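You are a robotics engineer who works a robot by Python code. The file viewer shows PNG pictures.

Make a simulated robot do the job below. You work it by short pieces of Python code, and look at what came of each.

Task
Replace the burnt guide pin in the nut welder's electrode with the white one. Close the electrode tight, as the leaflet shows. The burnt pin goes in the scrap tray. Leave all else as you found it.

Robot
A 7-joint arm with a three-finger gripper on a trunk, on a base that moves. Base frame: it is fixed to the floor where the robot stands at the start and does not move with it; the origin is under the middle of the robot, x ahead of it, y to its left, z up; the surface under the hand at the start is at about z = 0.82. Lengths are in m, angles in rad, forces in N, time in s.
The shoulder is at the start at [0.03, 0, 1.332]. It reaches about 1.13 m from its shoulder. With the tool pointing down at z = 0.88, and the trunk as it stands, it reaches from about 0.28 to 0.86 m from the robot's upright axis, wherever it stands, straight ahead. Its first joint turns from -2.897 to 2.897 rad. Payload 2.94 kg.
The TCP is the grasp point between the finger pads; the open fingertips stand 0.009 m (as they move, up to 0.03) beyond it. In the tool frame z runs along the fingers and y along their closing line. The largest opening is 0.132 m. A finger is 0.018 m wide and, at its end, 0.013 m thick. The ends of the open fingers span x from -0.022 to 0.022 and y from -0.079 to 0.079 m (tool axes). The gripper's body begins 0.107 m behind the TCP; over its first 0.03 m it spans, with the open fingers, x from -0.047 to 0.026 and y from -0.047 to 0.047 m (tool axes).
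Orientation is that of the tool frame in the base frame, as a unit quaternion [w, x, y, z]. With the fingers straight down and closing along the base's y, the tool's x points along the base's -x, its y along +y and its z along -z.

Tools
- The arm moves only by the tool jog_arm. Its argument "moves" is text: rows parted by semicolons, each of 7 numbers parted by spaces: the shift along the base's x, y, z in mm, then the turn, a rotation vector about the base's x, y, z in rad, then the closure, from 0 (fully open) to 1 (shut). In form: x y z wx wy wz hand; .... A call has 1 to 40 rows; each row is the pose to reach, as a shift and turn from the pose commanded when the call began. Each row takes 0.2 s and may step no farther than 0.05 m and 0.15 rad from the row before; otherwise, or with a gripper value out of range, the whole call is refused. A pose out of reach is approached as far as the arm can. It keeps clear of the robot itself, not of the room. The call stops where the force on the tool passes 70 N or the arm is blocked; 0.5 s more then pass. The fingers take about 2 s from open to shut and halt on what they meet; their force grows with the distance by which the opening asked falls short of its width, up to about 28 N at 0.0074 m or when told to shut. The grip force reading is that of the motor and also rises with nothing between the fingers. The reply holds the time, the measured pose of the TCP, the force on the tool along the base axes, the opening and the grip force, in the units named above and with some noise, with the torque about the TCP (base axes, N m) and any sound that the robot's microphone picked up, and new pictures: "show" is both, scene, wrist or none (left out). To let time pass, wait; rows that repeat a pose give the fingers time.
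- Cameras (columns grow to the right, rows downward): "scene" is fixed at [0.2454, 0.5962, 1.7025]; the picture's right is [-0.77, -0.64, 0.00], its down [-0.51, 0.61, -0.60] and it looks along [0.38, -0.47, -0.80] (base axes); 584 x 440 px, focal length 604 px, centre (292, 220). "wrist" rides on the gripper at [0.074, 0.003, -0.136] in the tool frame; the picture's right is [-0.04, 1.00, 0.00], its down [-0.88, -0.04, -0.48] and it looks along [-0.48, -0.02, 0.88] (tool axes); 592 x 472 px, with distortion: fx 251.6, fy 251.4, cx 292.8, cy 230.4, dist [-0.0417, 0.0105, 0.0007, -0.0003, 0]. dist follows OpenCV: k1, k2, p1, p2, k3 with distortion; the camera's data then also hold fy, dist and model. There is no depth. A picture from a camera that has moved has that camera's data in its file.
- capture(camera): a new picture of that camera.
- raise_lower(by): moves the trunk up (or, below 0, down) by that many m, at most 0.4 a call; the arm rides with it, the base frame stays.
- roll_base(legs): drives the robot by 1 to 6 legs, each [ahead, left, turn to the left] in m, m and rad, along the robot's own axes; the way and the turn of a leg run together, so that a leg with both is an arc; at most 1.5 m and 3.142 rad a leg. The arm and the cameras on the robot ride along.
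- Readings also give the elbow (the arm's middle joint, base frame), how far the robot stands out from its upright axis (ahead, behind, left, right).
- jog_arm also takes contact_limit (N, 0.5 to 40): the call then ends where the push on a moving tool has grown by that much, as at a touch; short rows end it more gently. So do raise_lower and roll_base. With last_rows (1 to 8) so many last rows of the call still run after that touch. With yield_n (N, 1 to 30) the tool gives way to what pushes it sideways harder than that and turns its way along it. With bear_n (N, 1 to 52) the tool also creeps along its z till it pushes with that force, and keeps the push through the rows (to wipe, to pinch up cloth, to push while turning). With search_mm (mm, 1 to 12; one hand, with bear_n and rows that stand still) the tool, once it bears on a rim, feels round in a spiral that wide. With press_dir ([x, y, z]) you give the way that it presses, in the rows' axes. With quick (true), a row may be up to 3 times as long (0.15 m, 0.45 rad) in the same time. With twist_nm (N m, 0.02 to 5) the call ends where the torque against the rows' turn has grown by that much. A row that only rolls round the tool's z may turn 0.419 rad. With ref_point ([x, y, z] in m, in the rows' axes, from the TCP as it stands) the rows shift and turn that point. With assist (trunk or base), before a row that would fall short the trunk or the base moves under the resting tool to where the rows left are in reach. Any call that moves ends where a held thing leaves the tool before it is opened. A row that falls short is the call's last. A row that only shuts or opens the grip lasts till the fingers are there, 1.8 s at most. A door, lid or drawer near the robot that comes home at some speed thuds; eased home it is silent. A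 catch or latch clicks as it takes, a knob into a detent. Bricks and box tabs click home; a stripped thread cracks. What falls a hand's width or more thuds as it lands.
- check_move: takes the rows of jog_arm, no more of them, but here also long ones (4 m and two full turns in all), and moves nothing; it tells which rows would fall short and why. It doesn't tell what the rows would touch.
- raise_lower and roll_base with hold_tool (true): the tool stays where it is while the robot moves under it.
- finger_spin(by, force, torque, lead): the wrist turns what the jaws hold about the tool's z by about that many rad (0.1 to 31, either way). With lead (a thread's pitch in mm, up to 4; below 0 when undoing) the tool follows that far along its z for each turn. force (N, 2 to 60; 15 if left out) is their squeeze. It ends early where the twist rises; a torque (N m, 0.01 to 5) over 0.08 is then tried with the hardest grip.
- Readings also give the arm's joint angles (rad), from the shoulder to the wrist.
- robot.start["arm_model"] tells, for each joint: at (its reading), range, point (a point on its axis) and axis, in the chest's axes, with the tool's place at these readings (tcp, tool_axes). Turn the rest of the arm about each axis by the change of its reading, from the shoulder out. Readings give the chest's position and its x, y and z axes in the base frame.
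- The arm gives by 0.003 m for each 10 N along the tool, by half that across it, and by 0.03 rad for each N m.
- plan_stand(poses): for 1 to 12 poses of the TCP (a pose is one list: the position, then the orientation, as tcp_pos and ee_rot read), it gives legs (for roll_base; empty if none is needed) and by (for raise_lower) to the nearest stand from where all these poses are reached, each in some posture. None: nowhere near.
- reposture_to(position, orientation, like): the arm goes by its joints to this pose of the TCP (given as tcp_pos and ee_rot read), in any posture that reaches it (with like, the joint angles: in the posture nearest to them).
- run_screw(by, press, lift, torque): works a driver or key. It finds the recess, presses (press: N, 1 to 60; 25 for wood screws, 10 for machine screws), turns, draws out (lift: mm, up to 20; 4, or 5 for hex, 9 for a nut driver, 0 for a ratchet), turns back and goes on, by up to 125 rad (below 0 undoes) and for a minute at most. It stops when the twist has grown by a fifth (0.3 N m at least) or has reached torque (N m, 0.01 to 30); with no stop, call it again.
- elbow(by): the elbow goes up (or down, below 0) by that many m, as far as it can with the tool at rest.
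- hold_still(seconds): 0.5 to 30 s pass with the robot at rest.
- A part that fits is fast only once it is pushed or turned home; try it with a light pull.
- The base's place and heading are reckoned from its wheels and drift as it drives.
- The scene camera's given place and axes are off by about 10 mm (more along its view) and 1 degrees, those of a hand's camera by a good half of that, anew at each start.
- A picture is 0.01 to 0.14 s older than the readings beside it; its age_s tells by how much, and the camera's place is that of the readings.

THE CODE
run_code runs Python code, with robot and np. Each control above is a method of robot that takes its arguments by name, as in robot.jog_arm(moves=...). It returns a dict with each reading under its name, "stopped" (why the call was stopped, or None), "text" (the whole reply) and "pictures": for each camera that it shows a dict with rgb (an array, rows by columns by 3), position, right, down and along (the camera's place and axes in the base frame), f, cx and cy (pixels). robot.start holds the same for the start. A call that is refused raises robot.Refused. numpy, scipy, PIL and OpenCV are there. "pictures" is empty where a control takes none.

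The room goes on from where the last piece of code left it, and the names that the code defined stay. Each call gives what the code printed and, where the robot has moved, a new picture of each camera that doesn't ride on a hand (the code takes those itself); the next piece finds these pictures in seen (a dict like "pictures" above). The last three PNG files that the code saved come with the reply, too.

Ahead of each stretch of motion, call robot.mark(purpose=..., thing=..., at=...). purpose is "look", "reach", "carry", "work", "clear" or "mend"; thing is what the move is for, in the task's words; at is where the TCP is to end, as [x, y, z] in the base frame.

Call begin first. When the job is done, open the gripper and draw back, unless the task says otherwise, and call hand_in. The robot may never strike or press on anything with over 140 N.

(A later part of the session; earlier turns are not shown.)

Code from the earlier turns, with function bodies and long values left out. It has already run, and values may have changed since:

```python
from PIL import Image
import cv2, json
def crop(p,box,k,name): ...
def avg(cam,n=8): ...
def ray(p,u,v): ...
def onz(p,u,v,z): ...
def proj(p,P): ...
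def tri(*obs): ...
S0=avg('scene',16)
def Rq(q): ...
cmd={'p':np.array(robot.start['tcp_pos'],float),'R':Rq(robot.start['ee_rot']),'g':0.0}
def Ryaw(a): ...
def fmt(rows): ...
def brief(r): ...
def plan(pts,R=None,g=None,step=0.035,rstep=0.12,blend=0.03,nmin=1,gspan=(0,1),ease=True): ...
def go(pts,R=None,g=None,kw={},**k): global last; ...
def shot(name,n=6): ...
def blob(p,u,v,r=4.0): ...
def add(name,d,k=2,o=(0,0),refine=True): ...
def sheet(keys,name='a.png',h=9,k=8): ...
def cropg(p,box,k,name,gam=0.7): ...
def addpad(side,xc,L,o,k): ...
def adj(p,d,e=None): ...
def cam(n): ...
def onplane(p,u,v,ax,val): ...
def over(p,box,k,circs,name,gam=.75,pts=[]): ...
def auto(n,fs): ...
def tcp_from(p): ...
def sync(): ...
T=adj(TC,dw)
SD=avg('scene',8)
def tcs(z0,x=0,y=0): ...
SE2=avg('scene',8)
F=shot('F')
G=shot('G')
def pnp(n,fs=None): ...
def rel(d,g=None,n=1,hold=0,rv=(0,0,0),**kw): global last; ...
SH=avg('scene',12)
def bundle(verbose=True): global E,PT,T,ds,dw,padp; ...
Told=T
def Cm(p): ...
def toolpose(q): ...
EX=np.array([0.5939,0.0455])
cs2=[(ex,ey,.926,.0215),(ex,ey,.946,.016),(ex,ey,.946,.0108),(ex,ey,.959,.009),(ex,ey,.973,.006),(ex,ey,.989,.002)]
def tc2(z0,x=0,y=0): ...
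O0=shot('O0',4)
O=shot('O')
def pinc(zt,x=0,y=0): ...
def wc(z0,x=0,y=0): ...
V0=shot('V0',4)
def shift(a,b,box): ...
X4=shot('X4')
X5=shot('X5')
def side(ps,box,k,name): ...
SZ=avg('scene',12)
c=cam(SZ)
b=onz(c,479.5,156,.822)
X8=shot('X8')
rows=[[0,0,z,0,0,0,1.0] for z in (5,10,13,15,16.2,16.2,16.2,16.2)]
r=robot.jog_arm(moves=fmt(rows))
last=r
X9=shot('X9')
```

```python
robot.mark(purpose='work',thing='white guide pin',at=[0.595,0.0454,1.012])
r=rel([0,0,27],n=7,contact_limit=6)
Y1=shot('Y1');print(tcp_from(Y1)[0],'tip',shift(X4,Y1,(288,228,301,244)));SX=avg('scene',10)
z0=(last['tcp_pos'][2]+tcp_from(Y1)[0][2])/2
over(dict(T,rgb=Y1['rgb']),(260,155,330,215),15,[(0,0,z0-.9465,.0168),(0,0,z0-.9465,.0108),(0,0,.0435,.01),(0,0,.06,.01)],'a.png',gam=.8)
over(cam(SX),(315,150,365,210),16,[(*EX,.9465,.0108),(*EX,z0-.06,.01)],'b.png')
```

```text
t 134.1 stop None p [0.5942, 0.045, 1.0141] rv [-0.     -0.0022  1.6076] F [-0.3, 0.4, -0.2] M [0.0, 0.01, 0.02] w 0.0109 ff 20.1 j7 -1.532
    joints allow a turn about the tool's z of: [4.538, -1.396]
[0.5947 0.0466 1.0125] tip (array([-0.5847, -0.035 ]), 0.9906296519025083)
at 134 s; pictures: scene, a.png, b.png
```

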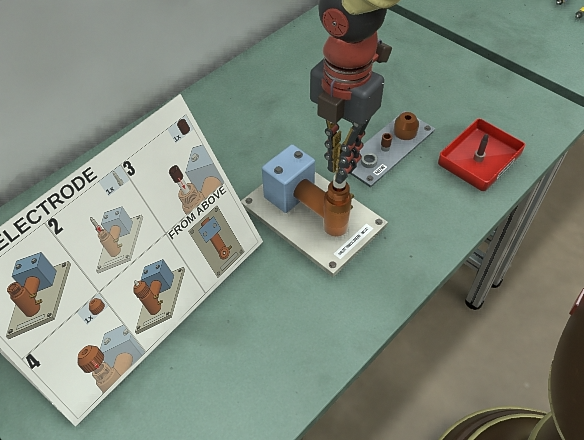

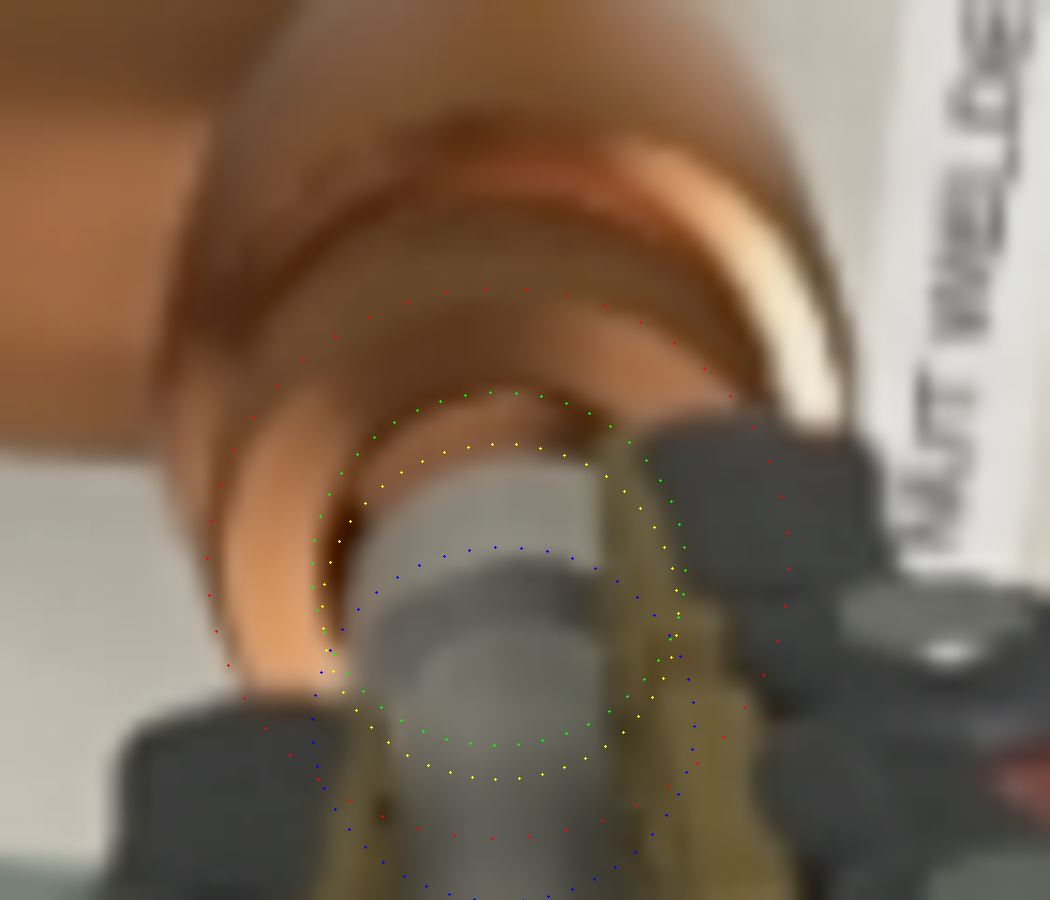

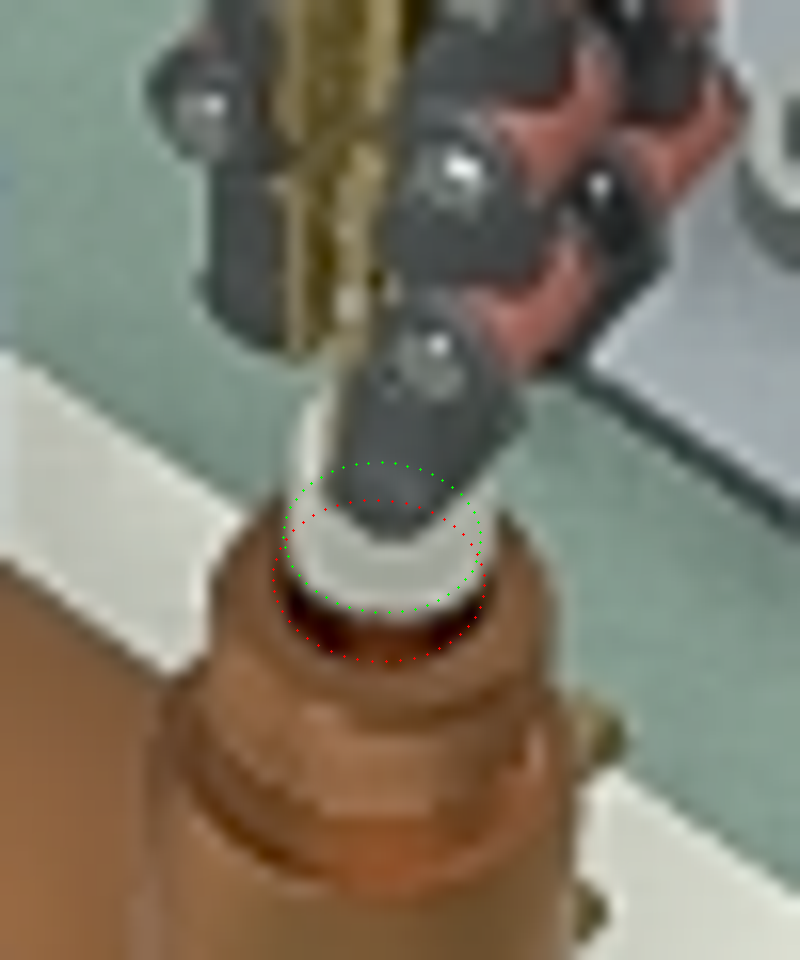

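```python
robot.mark(purpose='work',thing='white guide pin',at=[0.5953,0.045,0.982])
rows=[[0.5,-0.5,-z,0,0,0,1.0] for z in (2,5,8,12,16,20,24,27,29)]
r=robot.jog_arm(moves=fmt(rows),contact_limit=6);last=r;brief(r);cmd['p']=cmd['p']+np.array([.5,-.5,-29])/1000
if not r['stopped'] and r['tcp_pos'][2]<0.986:
    r=rel([-1.2,0,-13.5],n=4,hold=4)
    Y2=shot('Y2');print(tcp_from(Y2)[0],'neck',shift(X4,Y2,(262,150,325,182)),'tip',shift(X4,Y2,(288,228,301,244)),cmd['p'])
```

```text
t 136.3 stop None p [0.5949, 0.0449, 0.9838] rv [-0.     -0.0022  1.6076] F [-0.4, 0.1, -0.6] M [0.01, -0.05, 0.03] w 0.0109 ff 20.3 j7 -1.536
    joints allow a turn about the tool's z of: [4.538, -1.396]
t 138.0 stop None p [0.5948, 0.0442, 0.9811] rv [-0.     -0.      1.6076] F [-4.6, -0.2, 28.0] M [0.02, 0.22, -0.01] w 0.0109 ff 20.3 j7 -1.532
    mean force: [-5.04, -0.8, 27.51]
    joints allow a turn about the tool's z of: [4.538, -1.396]
[0.5941 0.0455 0.9816] neck (array([1.1274, 0.4245]), 0.9968041165864844) tip (array([-0.5862, -0.0234]), 0.9919234234597905) [0.5943 0.045  0.9699]
at 138 s; pictures: scene
```

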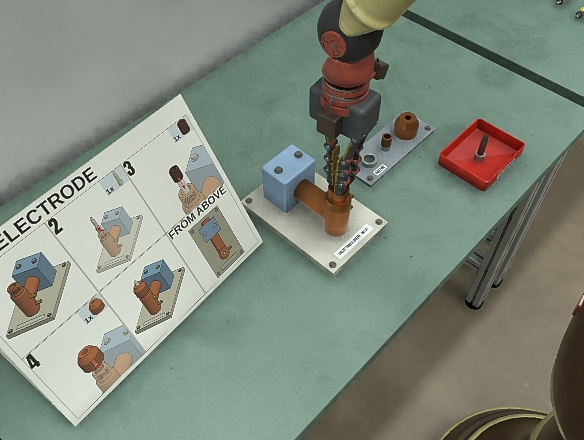

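```python
robot.mark(purpose='clear',thing='white guide pin',at=[0.5948,0.0452,1.04])
rel([0.9,0,11.5],n=3)
rel([0,0,0],g=0.78)
Y3=shot('Y3');print('neck vs O0',shift(O0,Y3,(262,150,325,182)))
robot.mark(purpose='reach',thing='sleeve',at=[0.636,-0.178,0.879])
go([[0.5952,0.045,1.075],[0.6362,-0.178,1.0],[0.6362,-0.178,0.90]],blend=.055,step=.04,g=0.75)
Z=shot('Z');SZ=avg('scene',10)
side([O0,Y3],(270,170,318,250),11,'a.png')
z0=(last['tcp_pos'][2]+tcp_from(Z)[0][2])/2;print(z0)
over(dict(T,rgb=Z['rgb']),(245,140,345,240),10,[(0,0,z0-.879+.0195,.0097),(0,0,z0-.879+.0195,.0072),(0,0,z0-.879+.0415,.0097)],'b.png')
over(cam(SZ),(318,162,358,218),18,cs2,'c.png')
```

```text
t 138.9 stop None p [0.5949, 0.0442, 0.9814] rv [ 0.0022 -0.      1.6076] F [-2.3, 0.6, 2.8] M [0.01, 0.02, -0.02] w 0.0109 ff 20.3 j7 -1.538
    joints allow a turn about the tool's z of: [4.538, -1.396]
t 139.9 stop None p [0.5945, 0.0437, 0.9809] rv [ 0.0045 -0.      1.6076] F [0.2, -0.5, -0.1] M [-0.02, 0.02, -0.04] w 0.0289 ff 0.1 j7 -1.536
    mean force: [-0.18, 0.16, 1.04]
    joints allow a turn about the tool's z of: [4.538, -1.396]
neck vs O0 (array([0.809 , 0.3357]), 0.9867860527066666)
t 143.7 stop None p [0.6374, -0.1779, 0.9003] rv [-0.     -0.      1.6076] F [-0.2, 0.3, -0.2] M [-0.04, 0.01, -0.04] w 0.0319 ff 0.1 j7 -1.897
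    joints allow a turn about the tool's z of: [4.887, -1.047]
0.9004056414773874
at 144 s; pictures: scene, a.png, b.png, c.png
```

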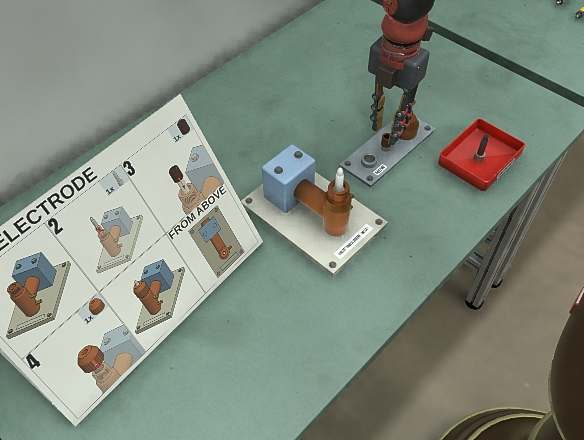

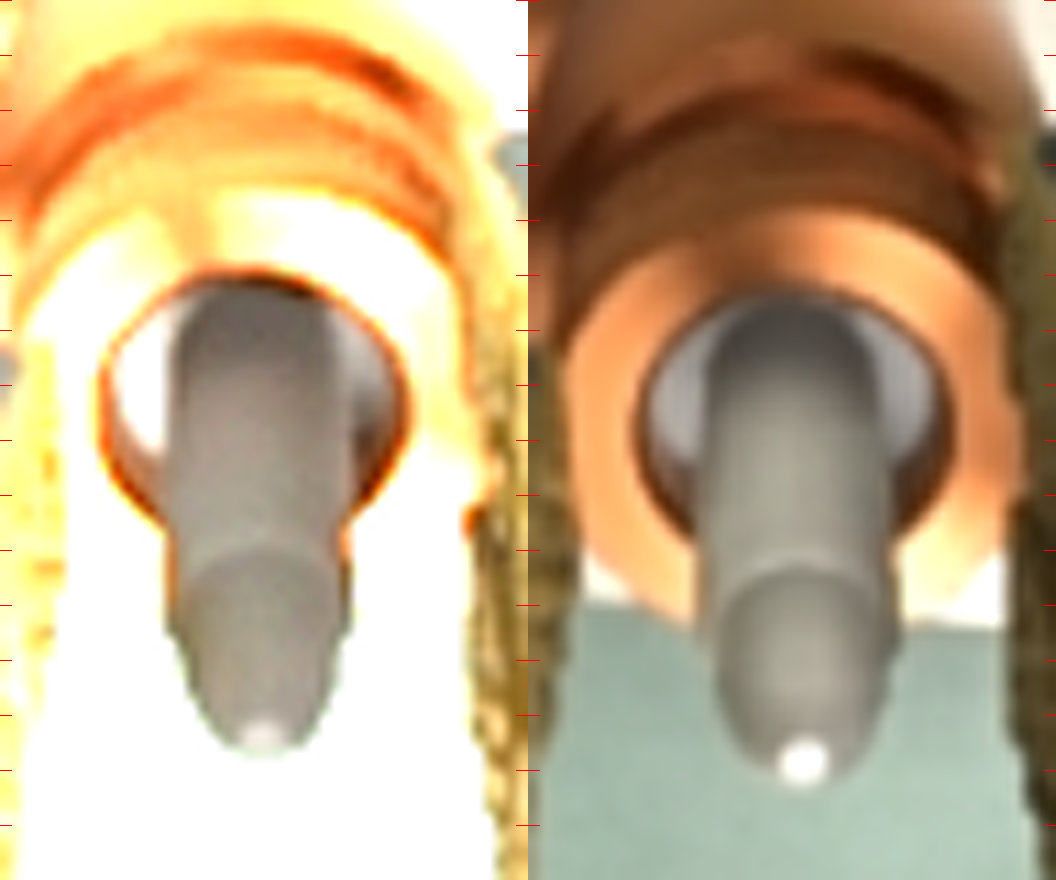

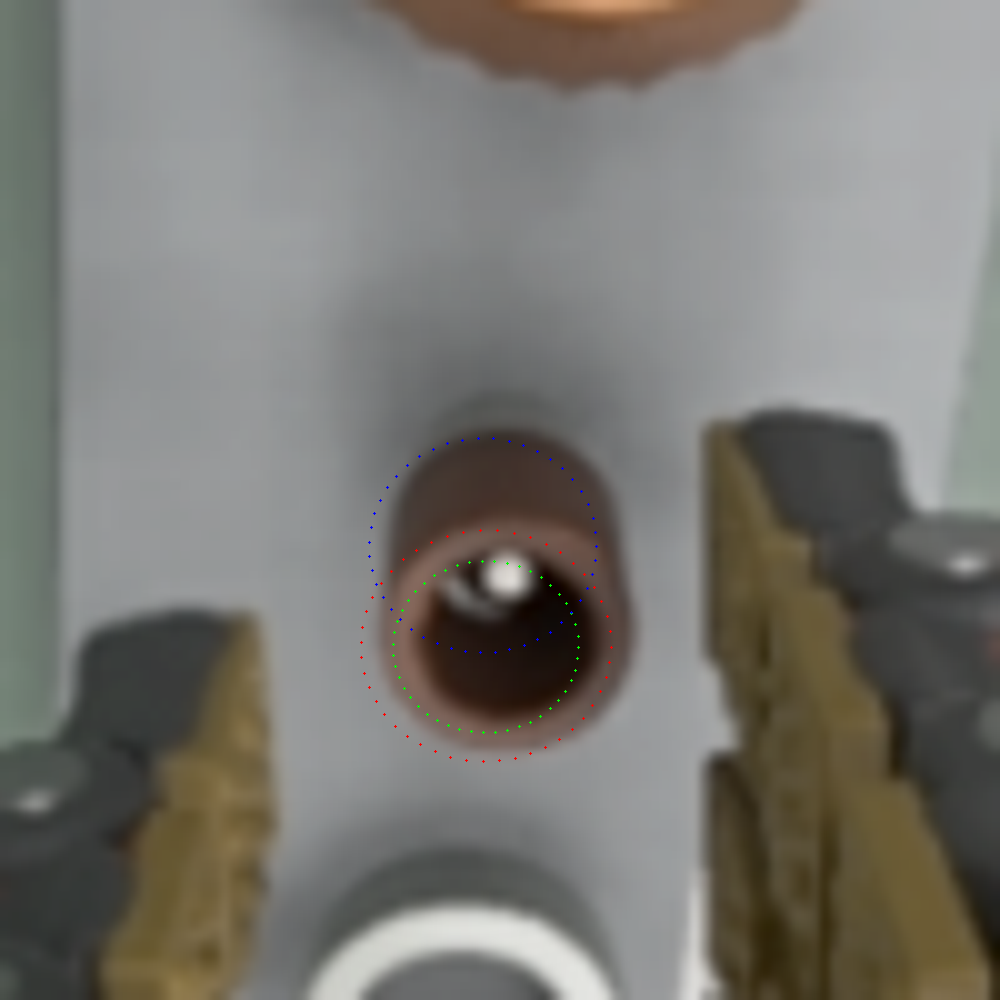

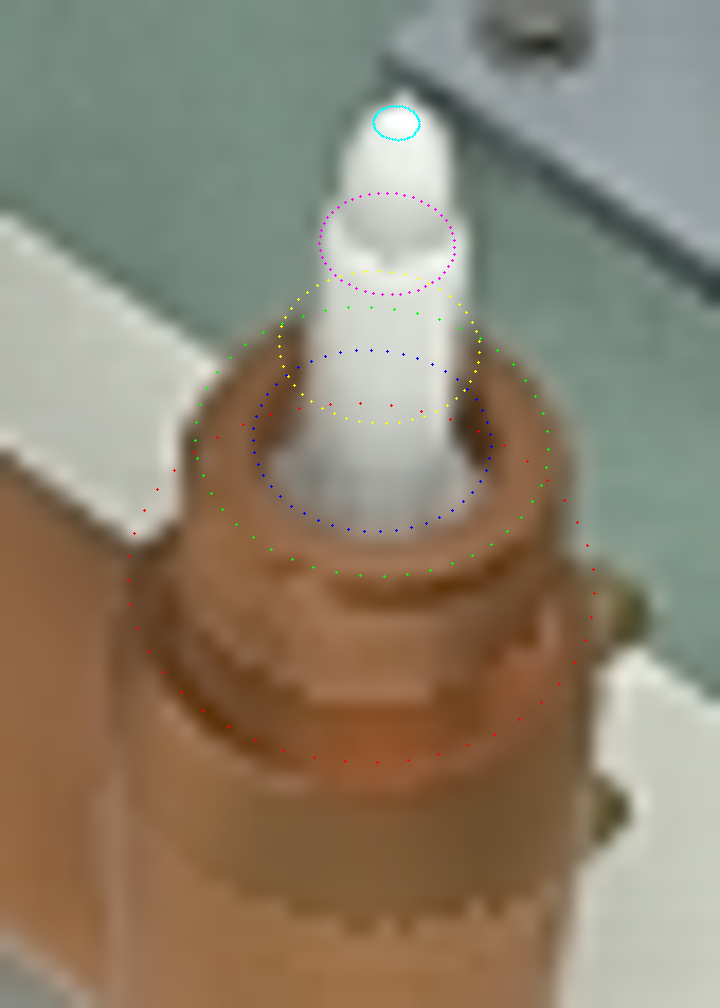

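```python
go([[0.635,-0.1787,0.8795]],step=.012)
rel([0,0,0],g=0.895,hold=1)
Z1=shot('Z1')
sl=[(0,0,.02,.0097),(0,0,.02,.0072),(0,0,.042,.0097),(0,0,.042,.0072)]
over(dict(T,rgb=Z1['rgb']),(245,150,345,250),10,sl,'b.png')
```

```text
t 144.8 stop None p [0.636, -0.1782, 0.8793] rv [-0.     -0.      1.6076] F [-0.5, 0.1, 0.9] M [0.0, 0.01, 0.02] w 0.0319 ff 0.1 j7 -1.899
    joints allow a turn about the tool's z of: [4.887, -1.047]
t 146.2 stop None p [0.6364, -0.1784, 0.8794] rv [-0.     -0.      1.6076] F [0.1, -0.1, 2.3] M [-0.01, -0.01, -0.01] w 0.0189 ff 16.4 j7 -1.897
    mean force: [-0.18, 0.0, 0.83]
    joints allow a turn about the tool's z of: [4.887, -1.047]
at 146 s; pictures: scene, b.png
```

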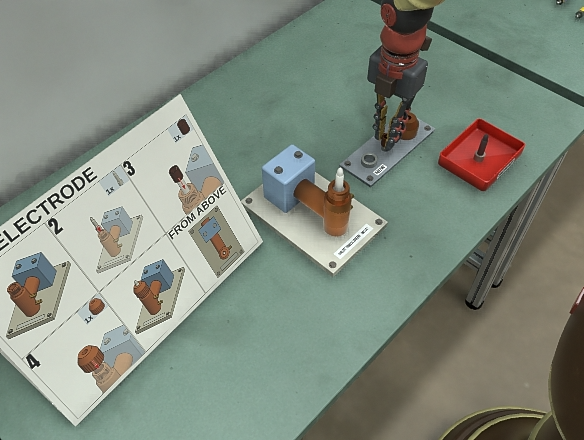

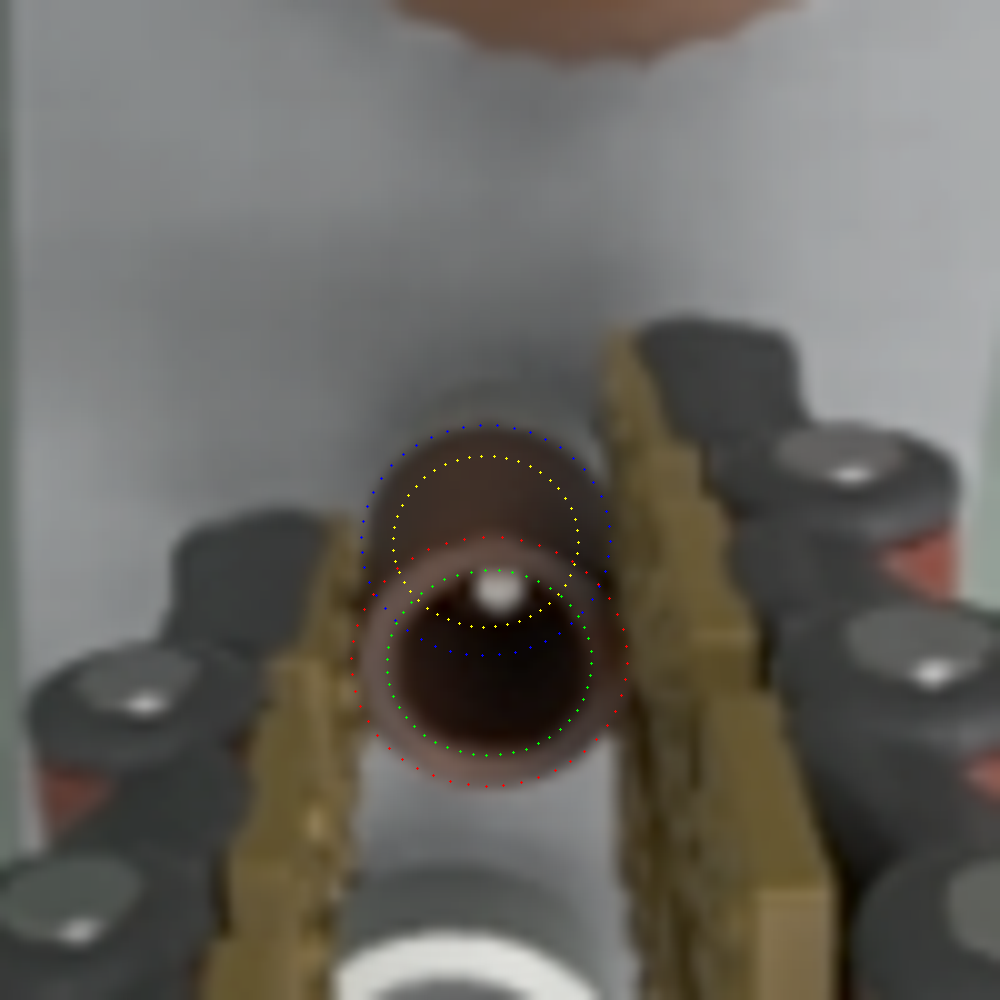

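```python
robot.mark(purpose='carry',thing='sleeve',at=[0.594,0.0455,0.9795])
go([[0.635,-0.1787,1.05],[0.5932,0.0452,1.075],[0.5932,0.0452,1.042]],blend=.09,step=.036)
r=robot.hold_still(seconds=0.5);last=r
Z2=shot('Z2');z0=(last['tcp_pos'][2]+tcp_from(Z2)[0][2])/2;print(last['tcp_pos'],tcp_from(Z2)[0])
over(dict(T,rgb=Z2['rgb']),(255,145,335,235),12,[(0,0,z0-.9465,.0168),(0,0,z0-.9465,.0108),(0,0,.042,.0097),(0,0,z0-.9735,.0062),(0,0,.02,.0097)],'b.png')
```

```text
t 150.4 stop None p [0.5941, 0.0442, 1.0423] rv [-0.     -0.      1.6076] F [-0.3, -0.8, 0.0] M [0.03, -0.01, 0.03] w 0.0189 ff 16.8 j7 -1.531
    joints allow a turn about the tool's z of: [4.538, -1.396]
[0.5932, 0.0464, 1.0416] [0.5938 0.0468 1.0408]
at 151 s; pictures: scene, b.png
```

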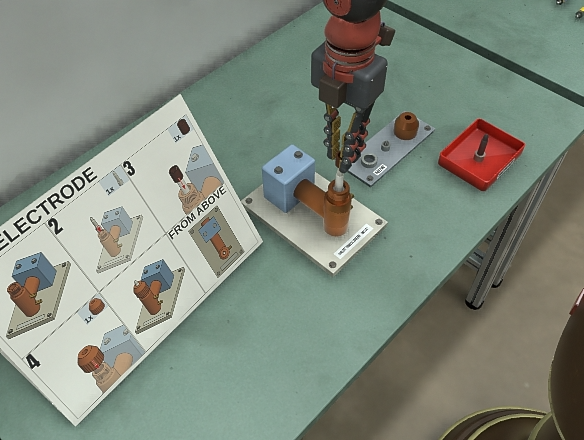

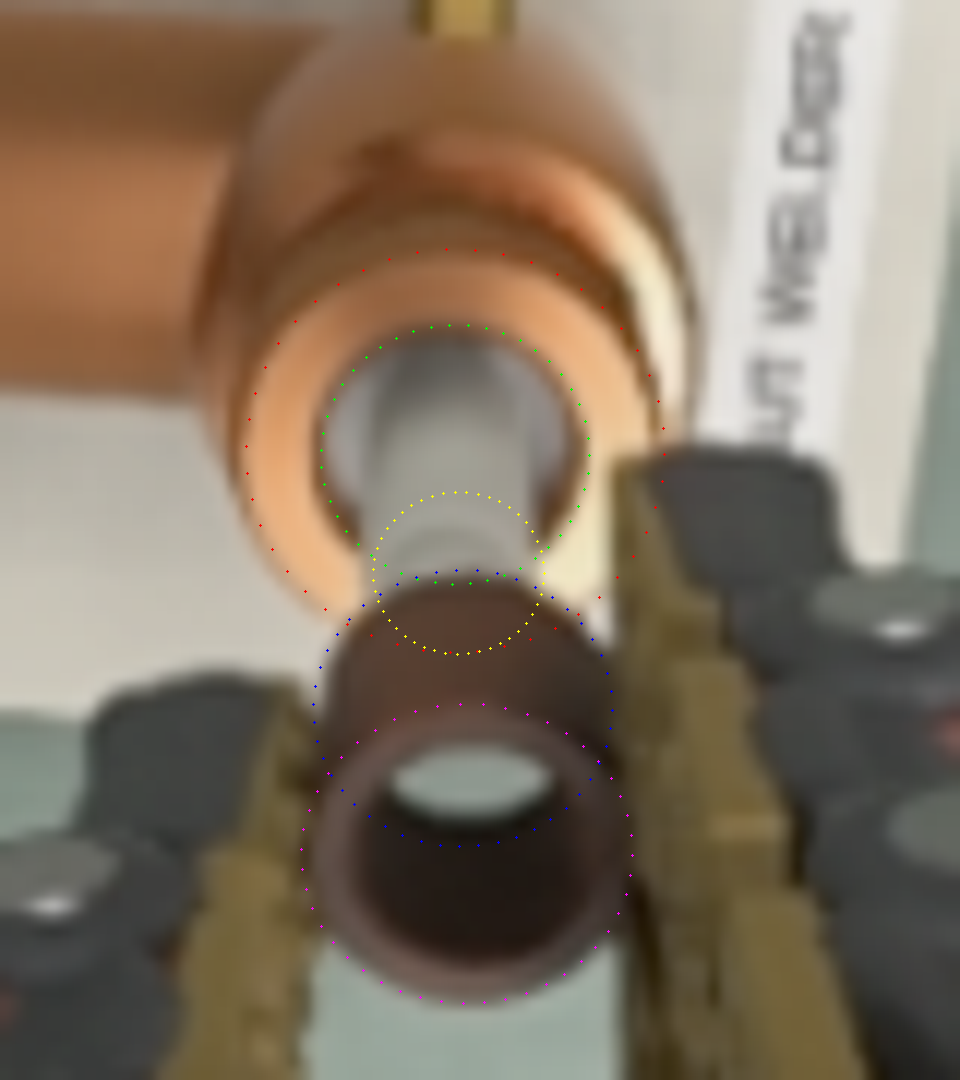

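```python
rows=[[0.9,-0.25,-z,0,0,0,0.895] for z in np.arange(4,66,4.06)]
r=robot.jog_arm(moves=fmt(rows),contact_limit=5);last=r;brief(r)
Z3=shot('Z3');z0=(last['tcp_pos'][2]+tcp_from(Z3)[0][2])/2;print(tcp_from(Z3)[0])
over(dict(T,rgb=Z3['rgb']),(245,160,345,260),10,tc2(z0),'b.png')
```

```text
t 154.8 stop stopped in row 16: the force on the tool changed by as much as was asked; the commanded pose now lies on the row's line, as far along as the tool got p [0.5934, 0.0449, 0.9796] rv [-0.     -0.      1.6076] F [1.0, 0.9, 0.1] M [0.02, -0.06, -0.03] w 0.0189 ff 15.8 j7 -1.532
    joints allow a turn about the tool's z of: [4.538, -1.396]
    stopped in row 16: the force on the tool changed by as much as was asked; the commanded pose now lies on the row's line, as far along as the tool got
[0.5928 0.0466 0.9801]
at 155 s; pictures: scene, b.png
```

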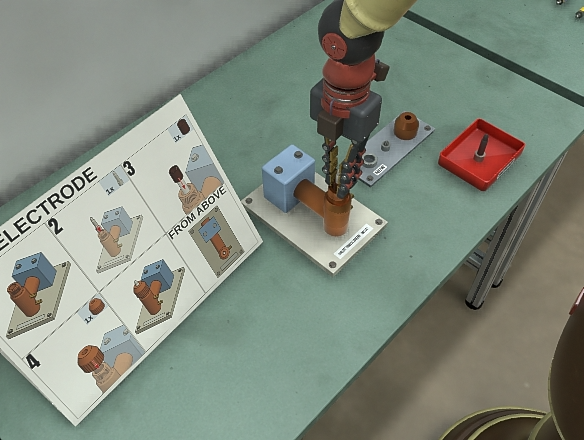

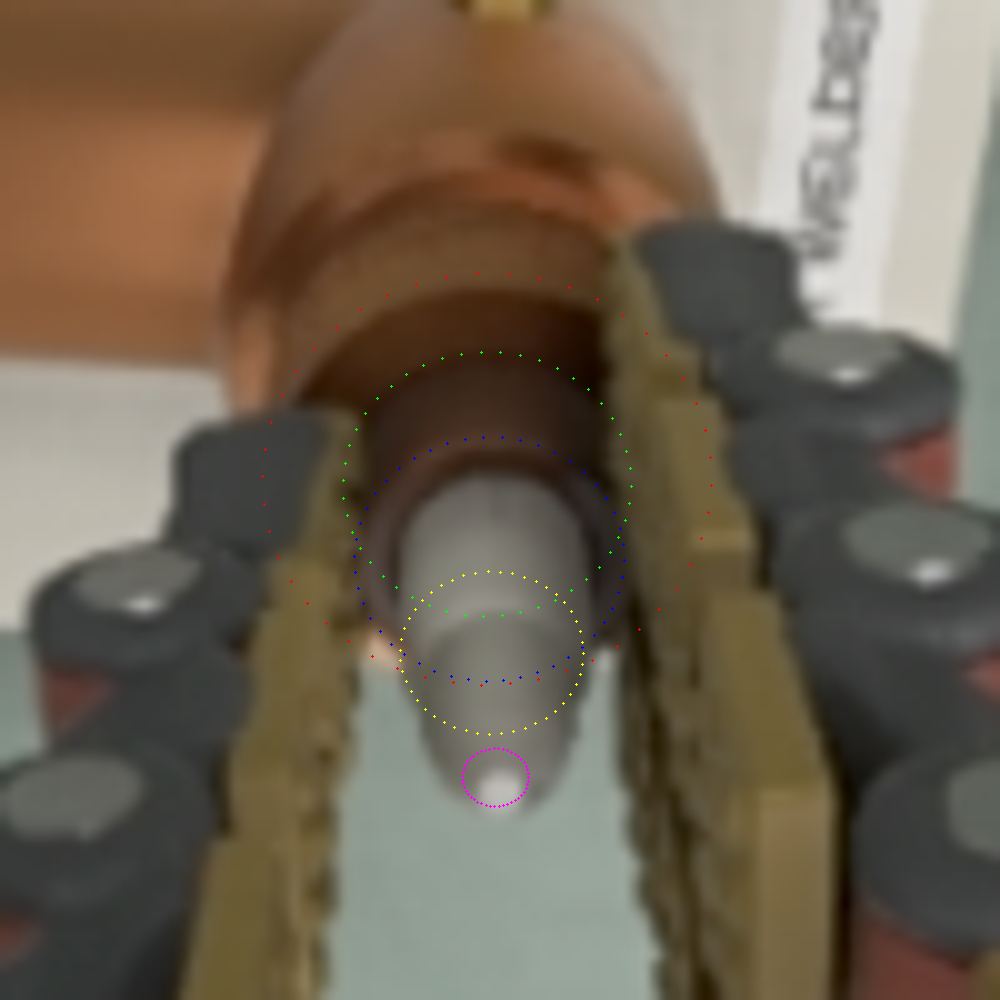

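```python
cmd['p']=np.array([0.5941,0.045,0.9798])
robot.mark(purpose='clear',thing='sleeve',at=[0.594,0.045,1.04])
rel([0,0,0.5],g=0.79)
Z4=shot('Z4',4)
robot.mark(purpose='reach',thing='electrode cap',at=[0.6288,-0.2425,0.8595])
go([[0.5941,0.045,1.075],[0.6283,-0.2428,1.0],[0.6283,-0.2428,0.90]],blend=.055,step=.04,g=0.5,gspan=(.1,.7))
r=robot.hold_still(seconds=0.5);last=r
Z5=shot('Z5');SZ=avg('scene',10)
z0=(last['tcp_pos'][2]+tcp_from(Z5)[0][2])/2;print(z0,last['tcp_pos'],tcp_from(Z5)[0])
over(dict(T,rgb=Z5['rgb']),(235,135,355,255),9,tcs(z0-.8675),'a.png')
L_=[np.array(Image.fromarray(p['rgb']).crop((318,162,358,218)).resize((600,840),Image.BICUBIC)) for p in(SH,SZ)];Image.fromarray(np.hstack(L_)).save('c.png')
```

```text
t 155.7 stop None p [0.5949, 0.0439, 0.9794] rv [-0.     -0.      1.6076] F [-0.2, -0.2, 0.6] M [0.02, -0.01, 0.0] w 0.0283 ff 0.0 j7 -1.532
    joints allow a turn about the tool's z of: [4.538, -1.396]
t 159.9 stop None p [0.6301, -0.242, 0.9016] rv [-0.     -0.0045  1.6047] F [-0.3, 0.6, 0.0] M [0.0, 0.0, 0.02] w 0.0661 ff 0.2 j7 -2.0
    joints allow a turn about the tool's z of: [4.887, -0.873]
0.9009704973980739 [0.6301, -0.2422, 0.9015] [ 0.6291 -0.2416  0.9004]
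at 160 s; pictures: scene, a.png, c.png
```

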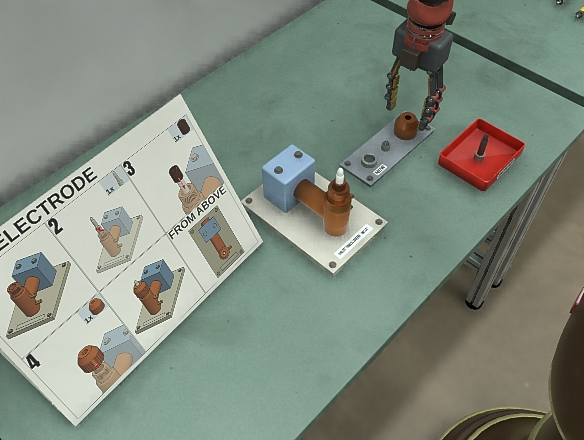

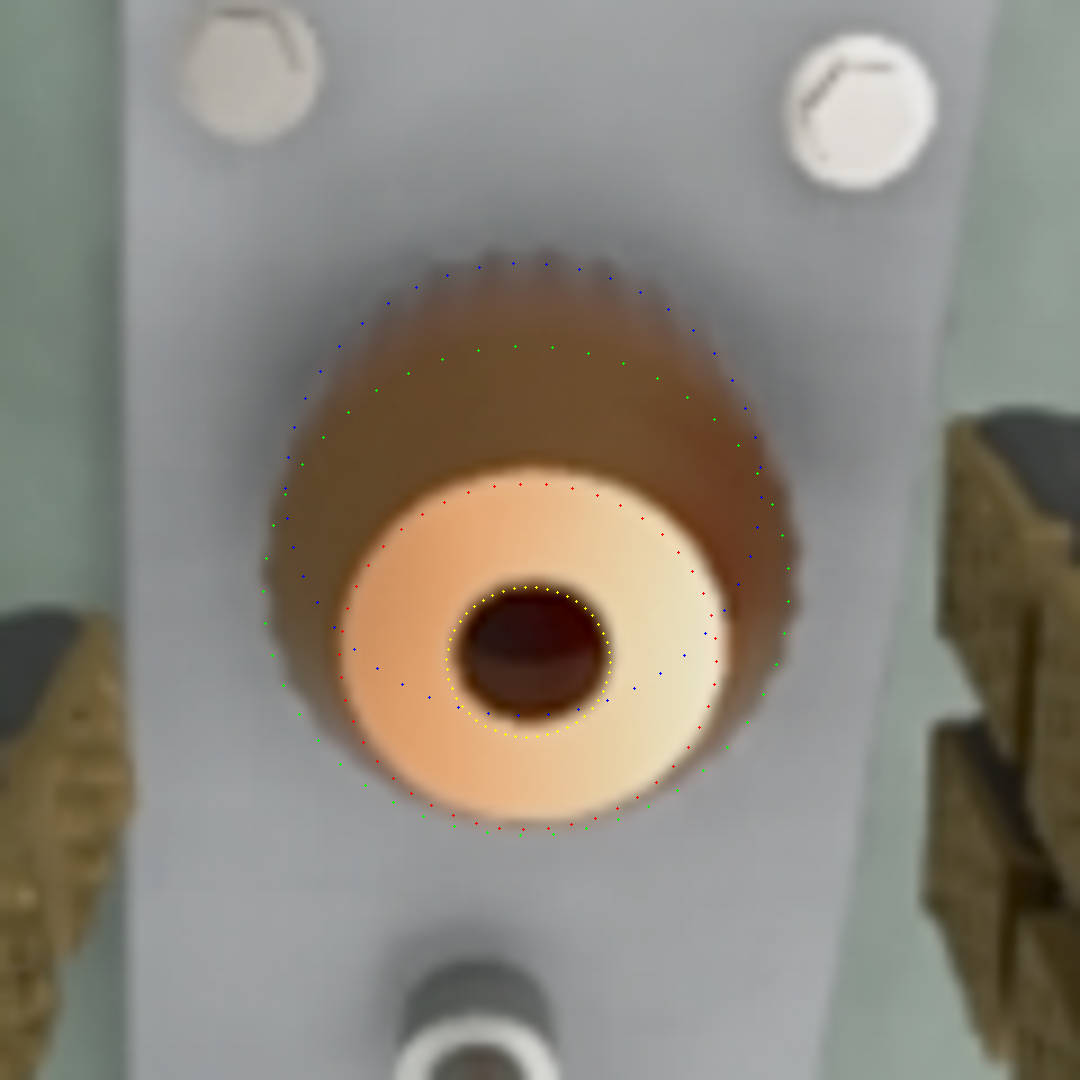

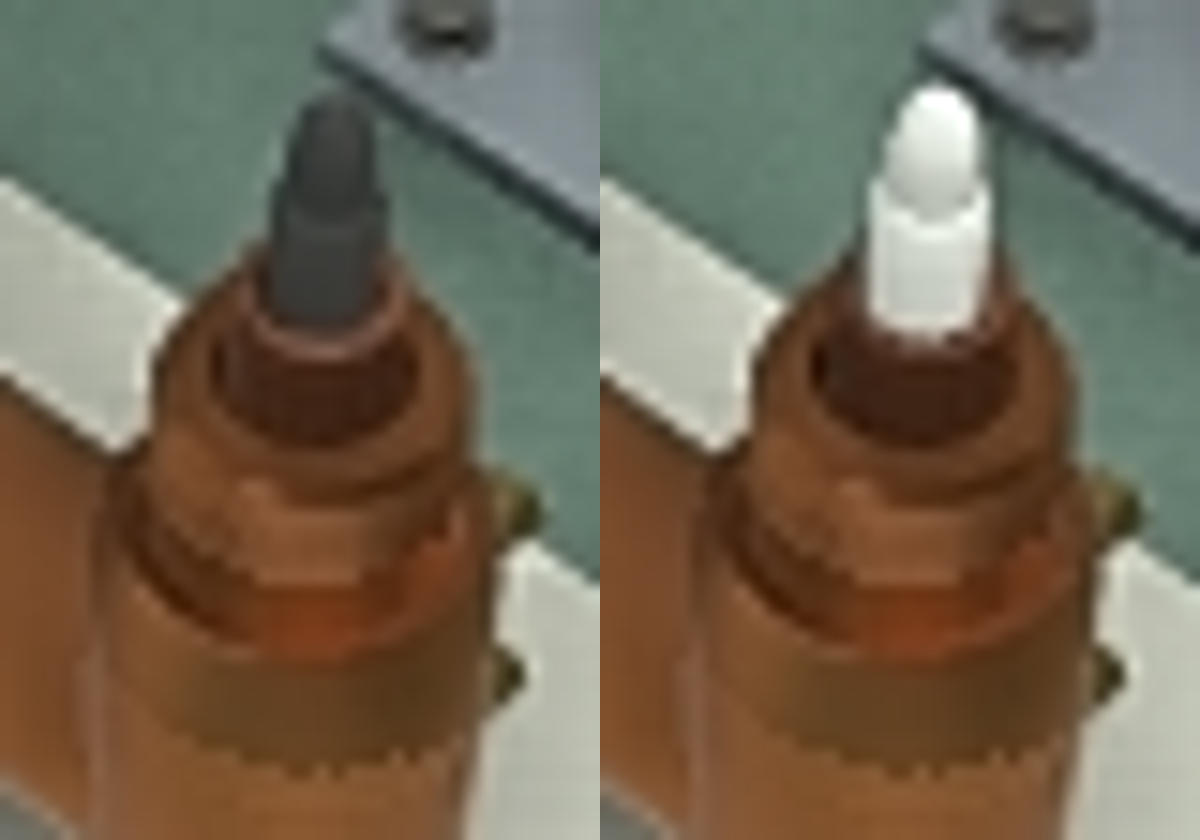

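```python
print([ (Rq(last['ee_rot']).apply([0,0,1])), tcp_from(Z5)[1].apply([0,0,1]), tcp_from(Z3)[1].apply([0,0,1]),tcp_from(Z2)[1].apply([0,0,1])])
go([[0.628,-0.2436,0.859]],step=.018,g=0.56)
Z6=shot('Z6',4)
rel([0,0,0],g=1.0,hold=1)
Z7=shot('Z7')
over(dict(Told,rgb=Z7['rgb']),(205,150,385,330),6,tcs(-.008),'a.png')
print(shift(G,Z7,(265,205,325,262)),shift(G,Z6,(265,205,325,262)))
```

```text
[array([ 0.0028,  0.0029, -1.    ]), array([ 0.0027,  0.0032, -1.    ]), array([-0.0014,  0.002 , -1.    ]), array([-0.0017, -0.0004, -1.    ])]
t 161.3 stop None p [0.6287, -0.2431, 0.8597] rv [-0.     -0.      1.6076] F [0.1, -0.6, -0.4] M [0.02, 0.04, 0.01] w 0.0581 ff 0.2 j7 -1.998
    joints allow a turn about the tool's z of: [4.887, -0.873]
t 162.8 stop None p [0.6284, -0.2433, 0.8598] rv [ 0.0022 -0.      1.6076] F [-0.3, 1.1, 0.7] M [-0.02, -0.04, 0.0] w 0.0469 ff 28.0 j7 -2.0
    mean force: [-0.23, 0.1, 0.03]
    joints allow a turn about the tool's z of: [4.887, -0.873]
(array([-0.6864,  0.6623]), 0.9973131935784046) (array([-1.8028,  0.7261]), 0.9950742385995481)
at 163 s; pictures: scene, a.png
```

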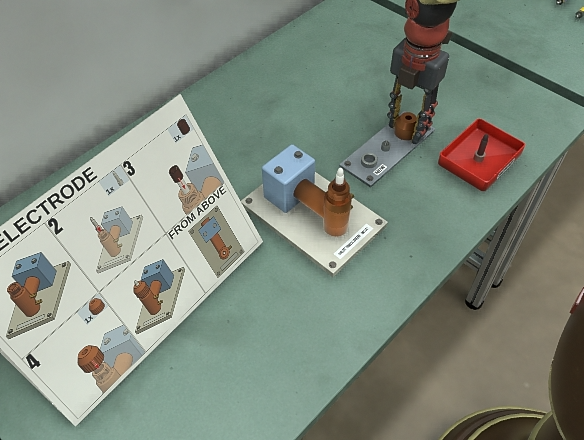

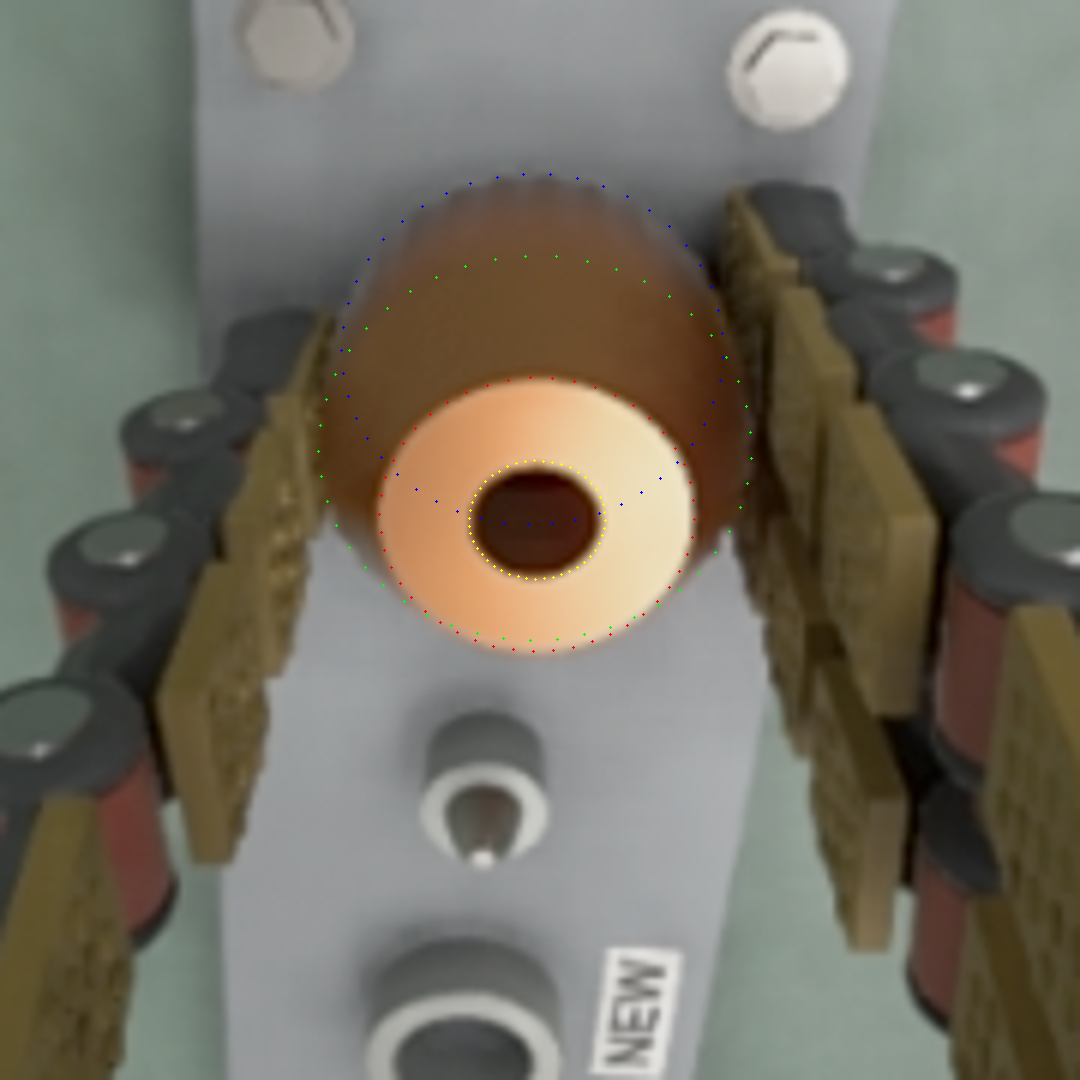

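```python
robot.mark(purpose='carry',thing='electrode cap',at=[0.5936,0.0452,0.971])
go([[0.628,-0.2436,1.05],[0.593,0.0448,1.075],[0.593,0.0448,1.045]],R=Ryaw(2.697),blend=.09,step=.036)
r=robot.hold_still(seconds=0.5);last=r
C1=shot('C1');z0=(last['tcp_pos'][2]+tcp_from(C1)[0][2])/2;print(last['tcp_pos'],tcp_from(C1)[0],Rq(last['ee_rot']).apply([0,0,1]),tcp_from(C1)[1].apply([0,0,1]))
cc=lambda z0:[(0,0,z0-.9465,.0168),(0,0,z0-.9465,.0108),(0,0,z0-.926,.0215)]
over(dict(T,rgb=C1['rgb']),(255,135,335,205),13,cc(z0),'a.png');over(dict(T,rgb=F['rgb']),(255,135,335,205),13,cc(1.0455),'b.png')
print(shift(F,C1,(268,140,318,176)))
```

```text
t 167.4 stop None p [0.5924, 0.0437, 1.0446] rv [-0.      0.0028  2.7001] F [0.6, 0.0, -4.1] M [0.0, 0.01, 0.01] w 0.0469 ff 27.0 j7 -2.623
    joints allow a turn about the tool's z of: [5.585, -0.349]
[0.5928, 0.0441, 1.0448] [0.5924 0.0448 1.0444] [ 0.0015 -0.0024 -1.    ] [-0.0014 -0.003  -1.    ]
(array([-0.7905, -0.8226]), 0.9879299686806874)
at 168 s; pictures: scene, a.png, b.png
```

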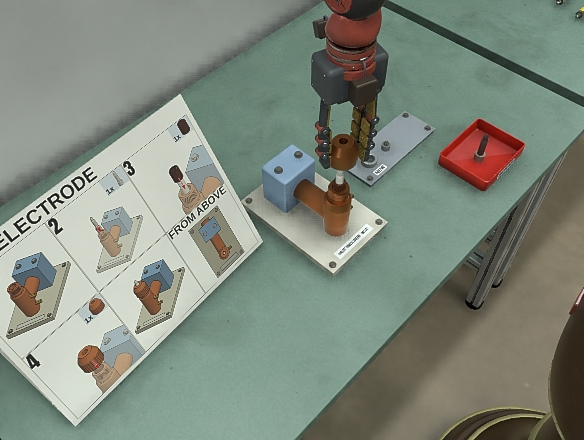

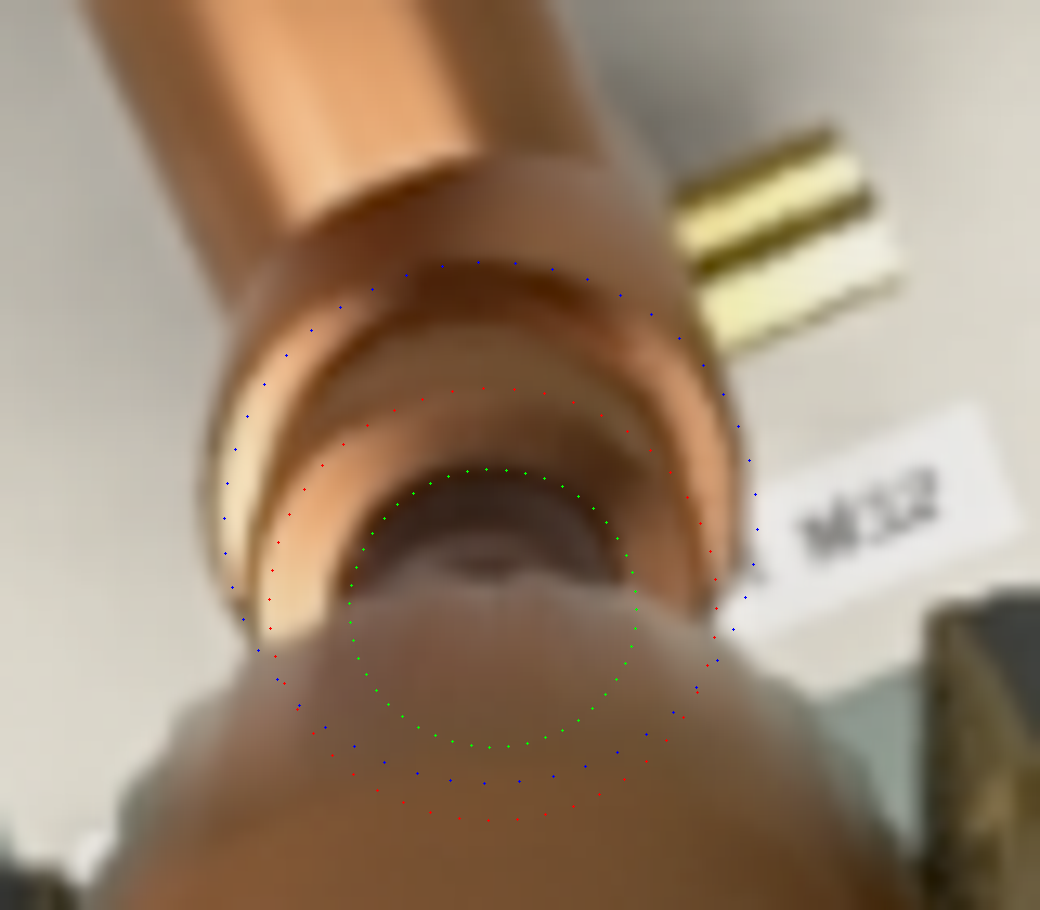

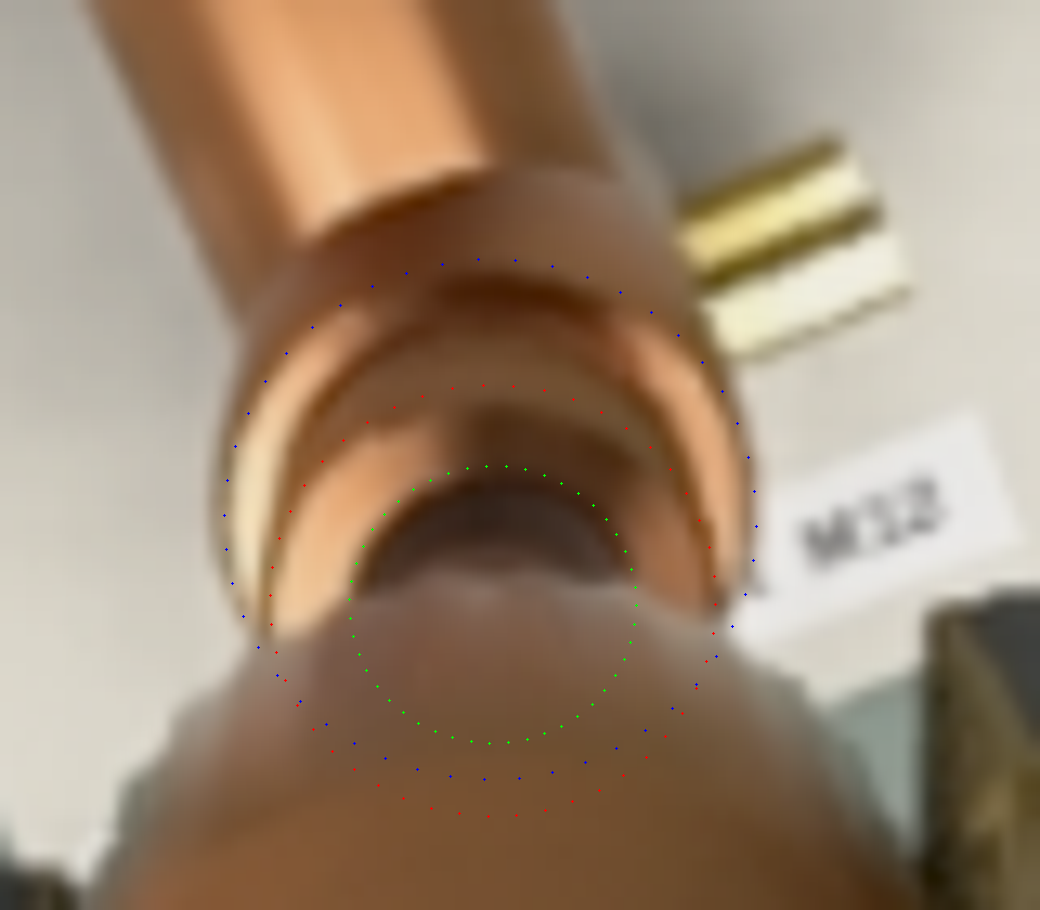

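```python
rows=[[0.9,0.6,-z,0,0,0,1.0] for z in np.r_[np.arange(5,66,5),68,71,73,75,77,79]]
r=robot.jog_arm(moves=fmt(rows),contact_limit=6);last=r;brief(r)
C2=shot('C2');print(tcp_from(C2)[0])
over(dict(Told,rgb=C2['rgb']),(205,150,385,330),6,tcs(-.008),'a.png')
SC=avg('scene',8)
def pair(ps,box,k,name): Image.fromarray(np.hstack([np.array(Image.fromarray(p['rgb']).crop(box).resize(((box[2]-box[0])*k,(box[3]-box[1])*k),Image.BICUBIC)) for p in ps])).save(name)
pair([SD,SE2,SC],(318,160,360,220),11,'c.png')
```

```text
t 172.3 stop stopped in row 19: the force on the tool changed by as much as was asked; the commanded pose now lies on the row's line, as far along as the tool got p [0.5942, 0.0442, 0.9699] rv [-0.0028  0.0028  2.7001] F [-2.0, -1.3, -3.9] M [0.03, -0.02, -0.01] w 0.0469 ff 27.3 j7 -2.62
    joints allow a turn about the tool's z of: [5.585, -0.349]
    stopped in row 19: the force on the tool changed by as much as was asked; the commanded pose now lies on the row's line, as far along as the tool got
[0.5926 0.0456 0.9699]
at 172 s; pictures: scene, a.png, c.png
```

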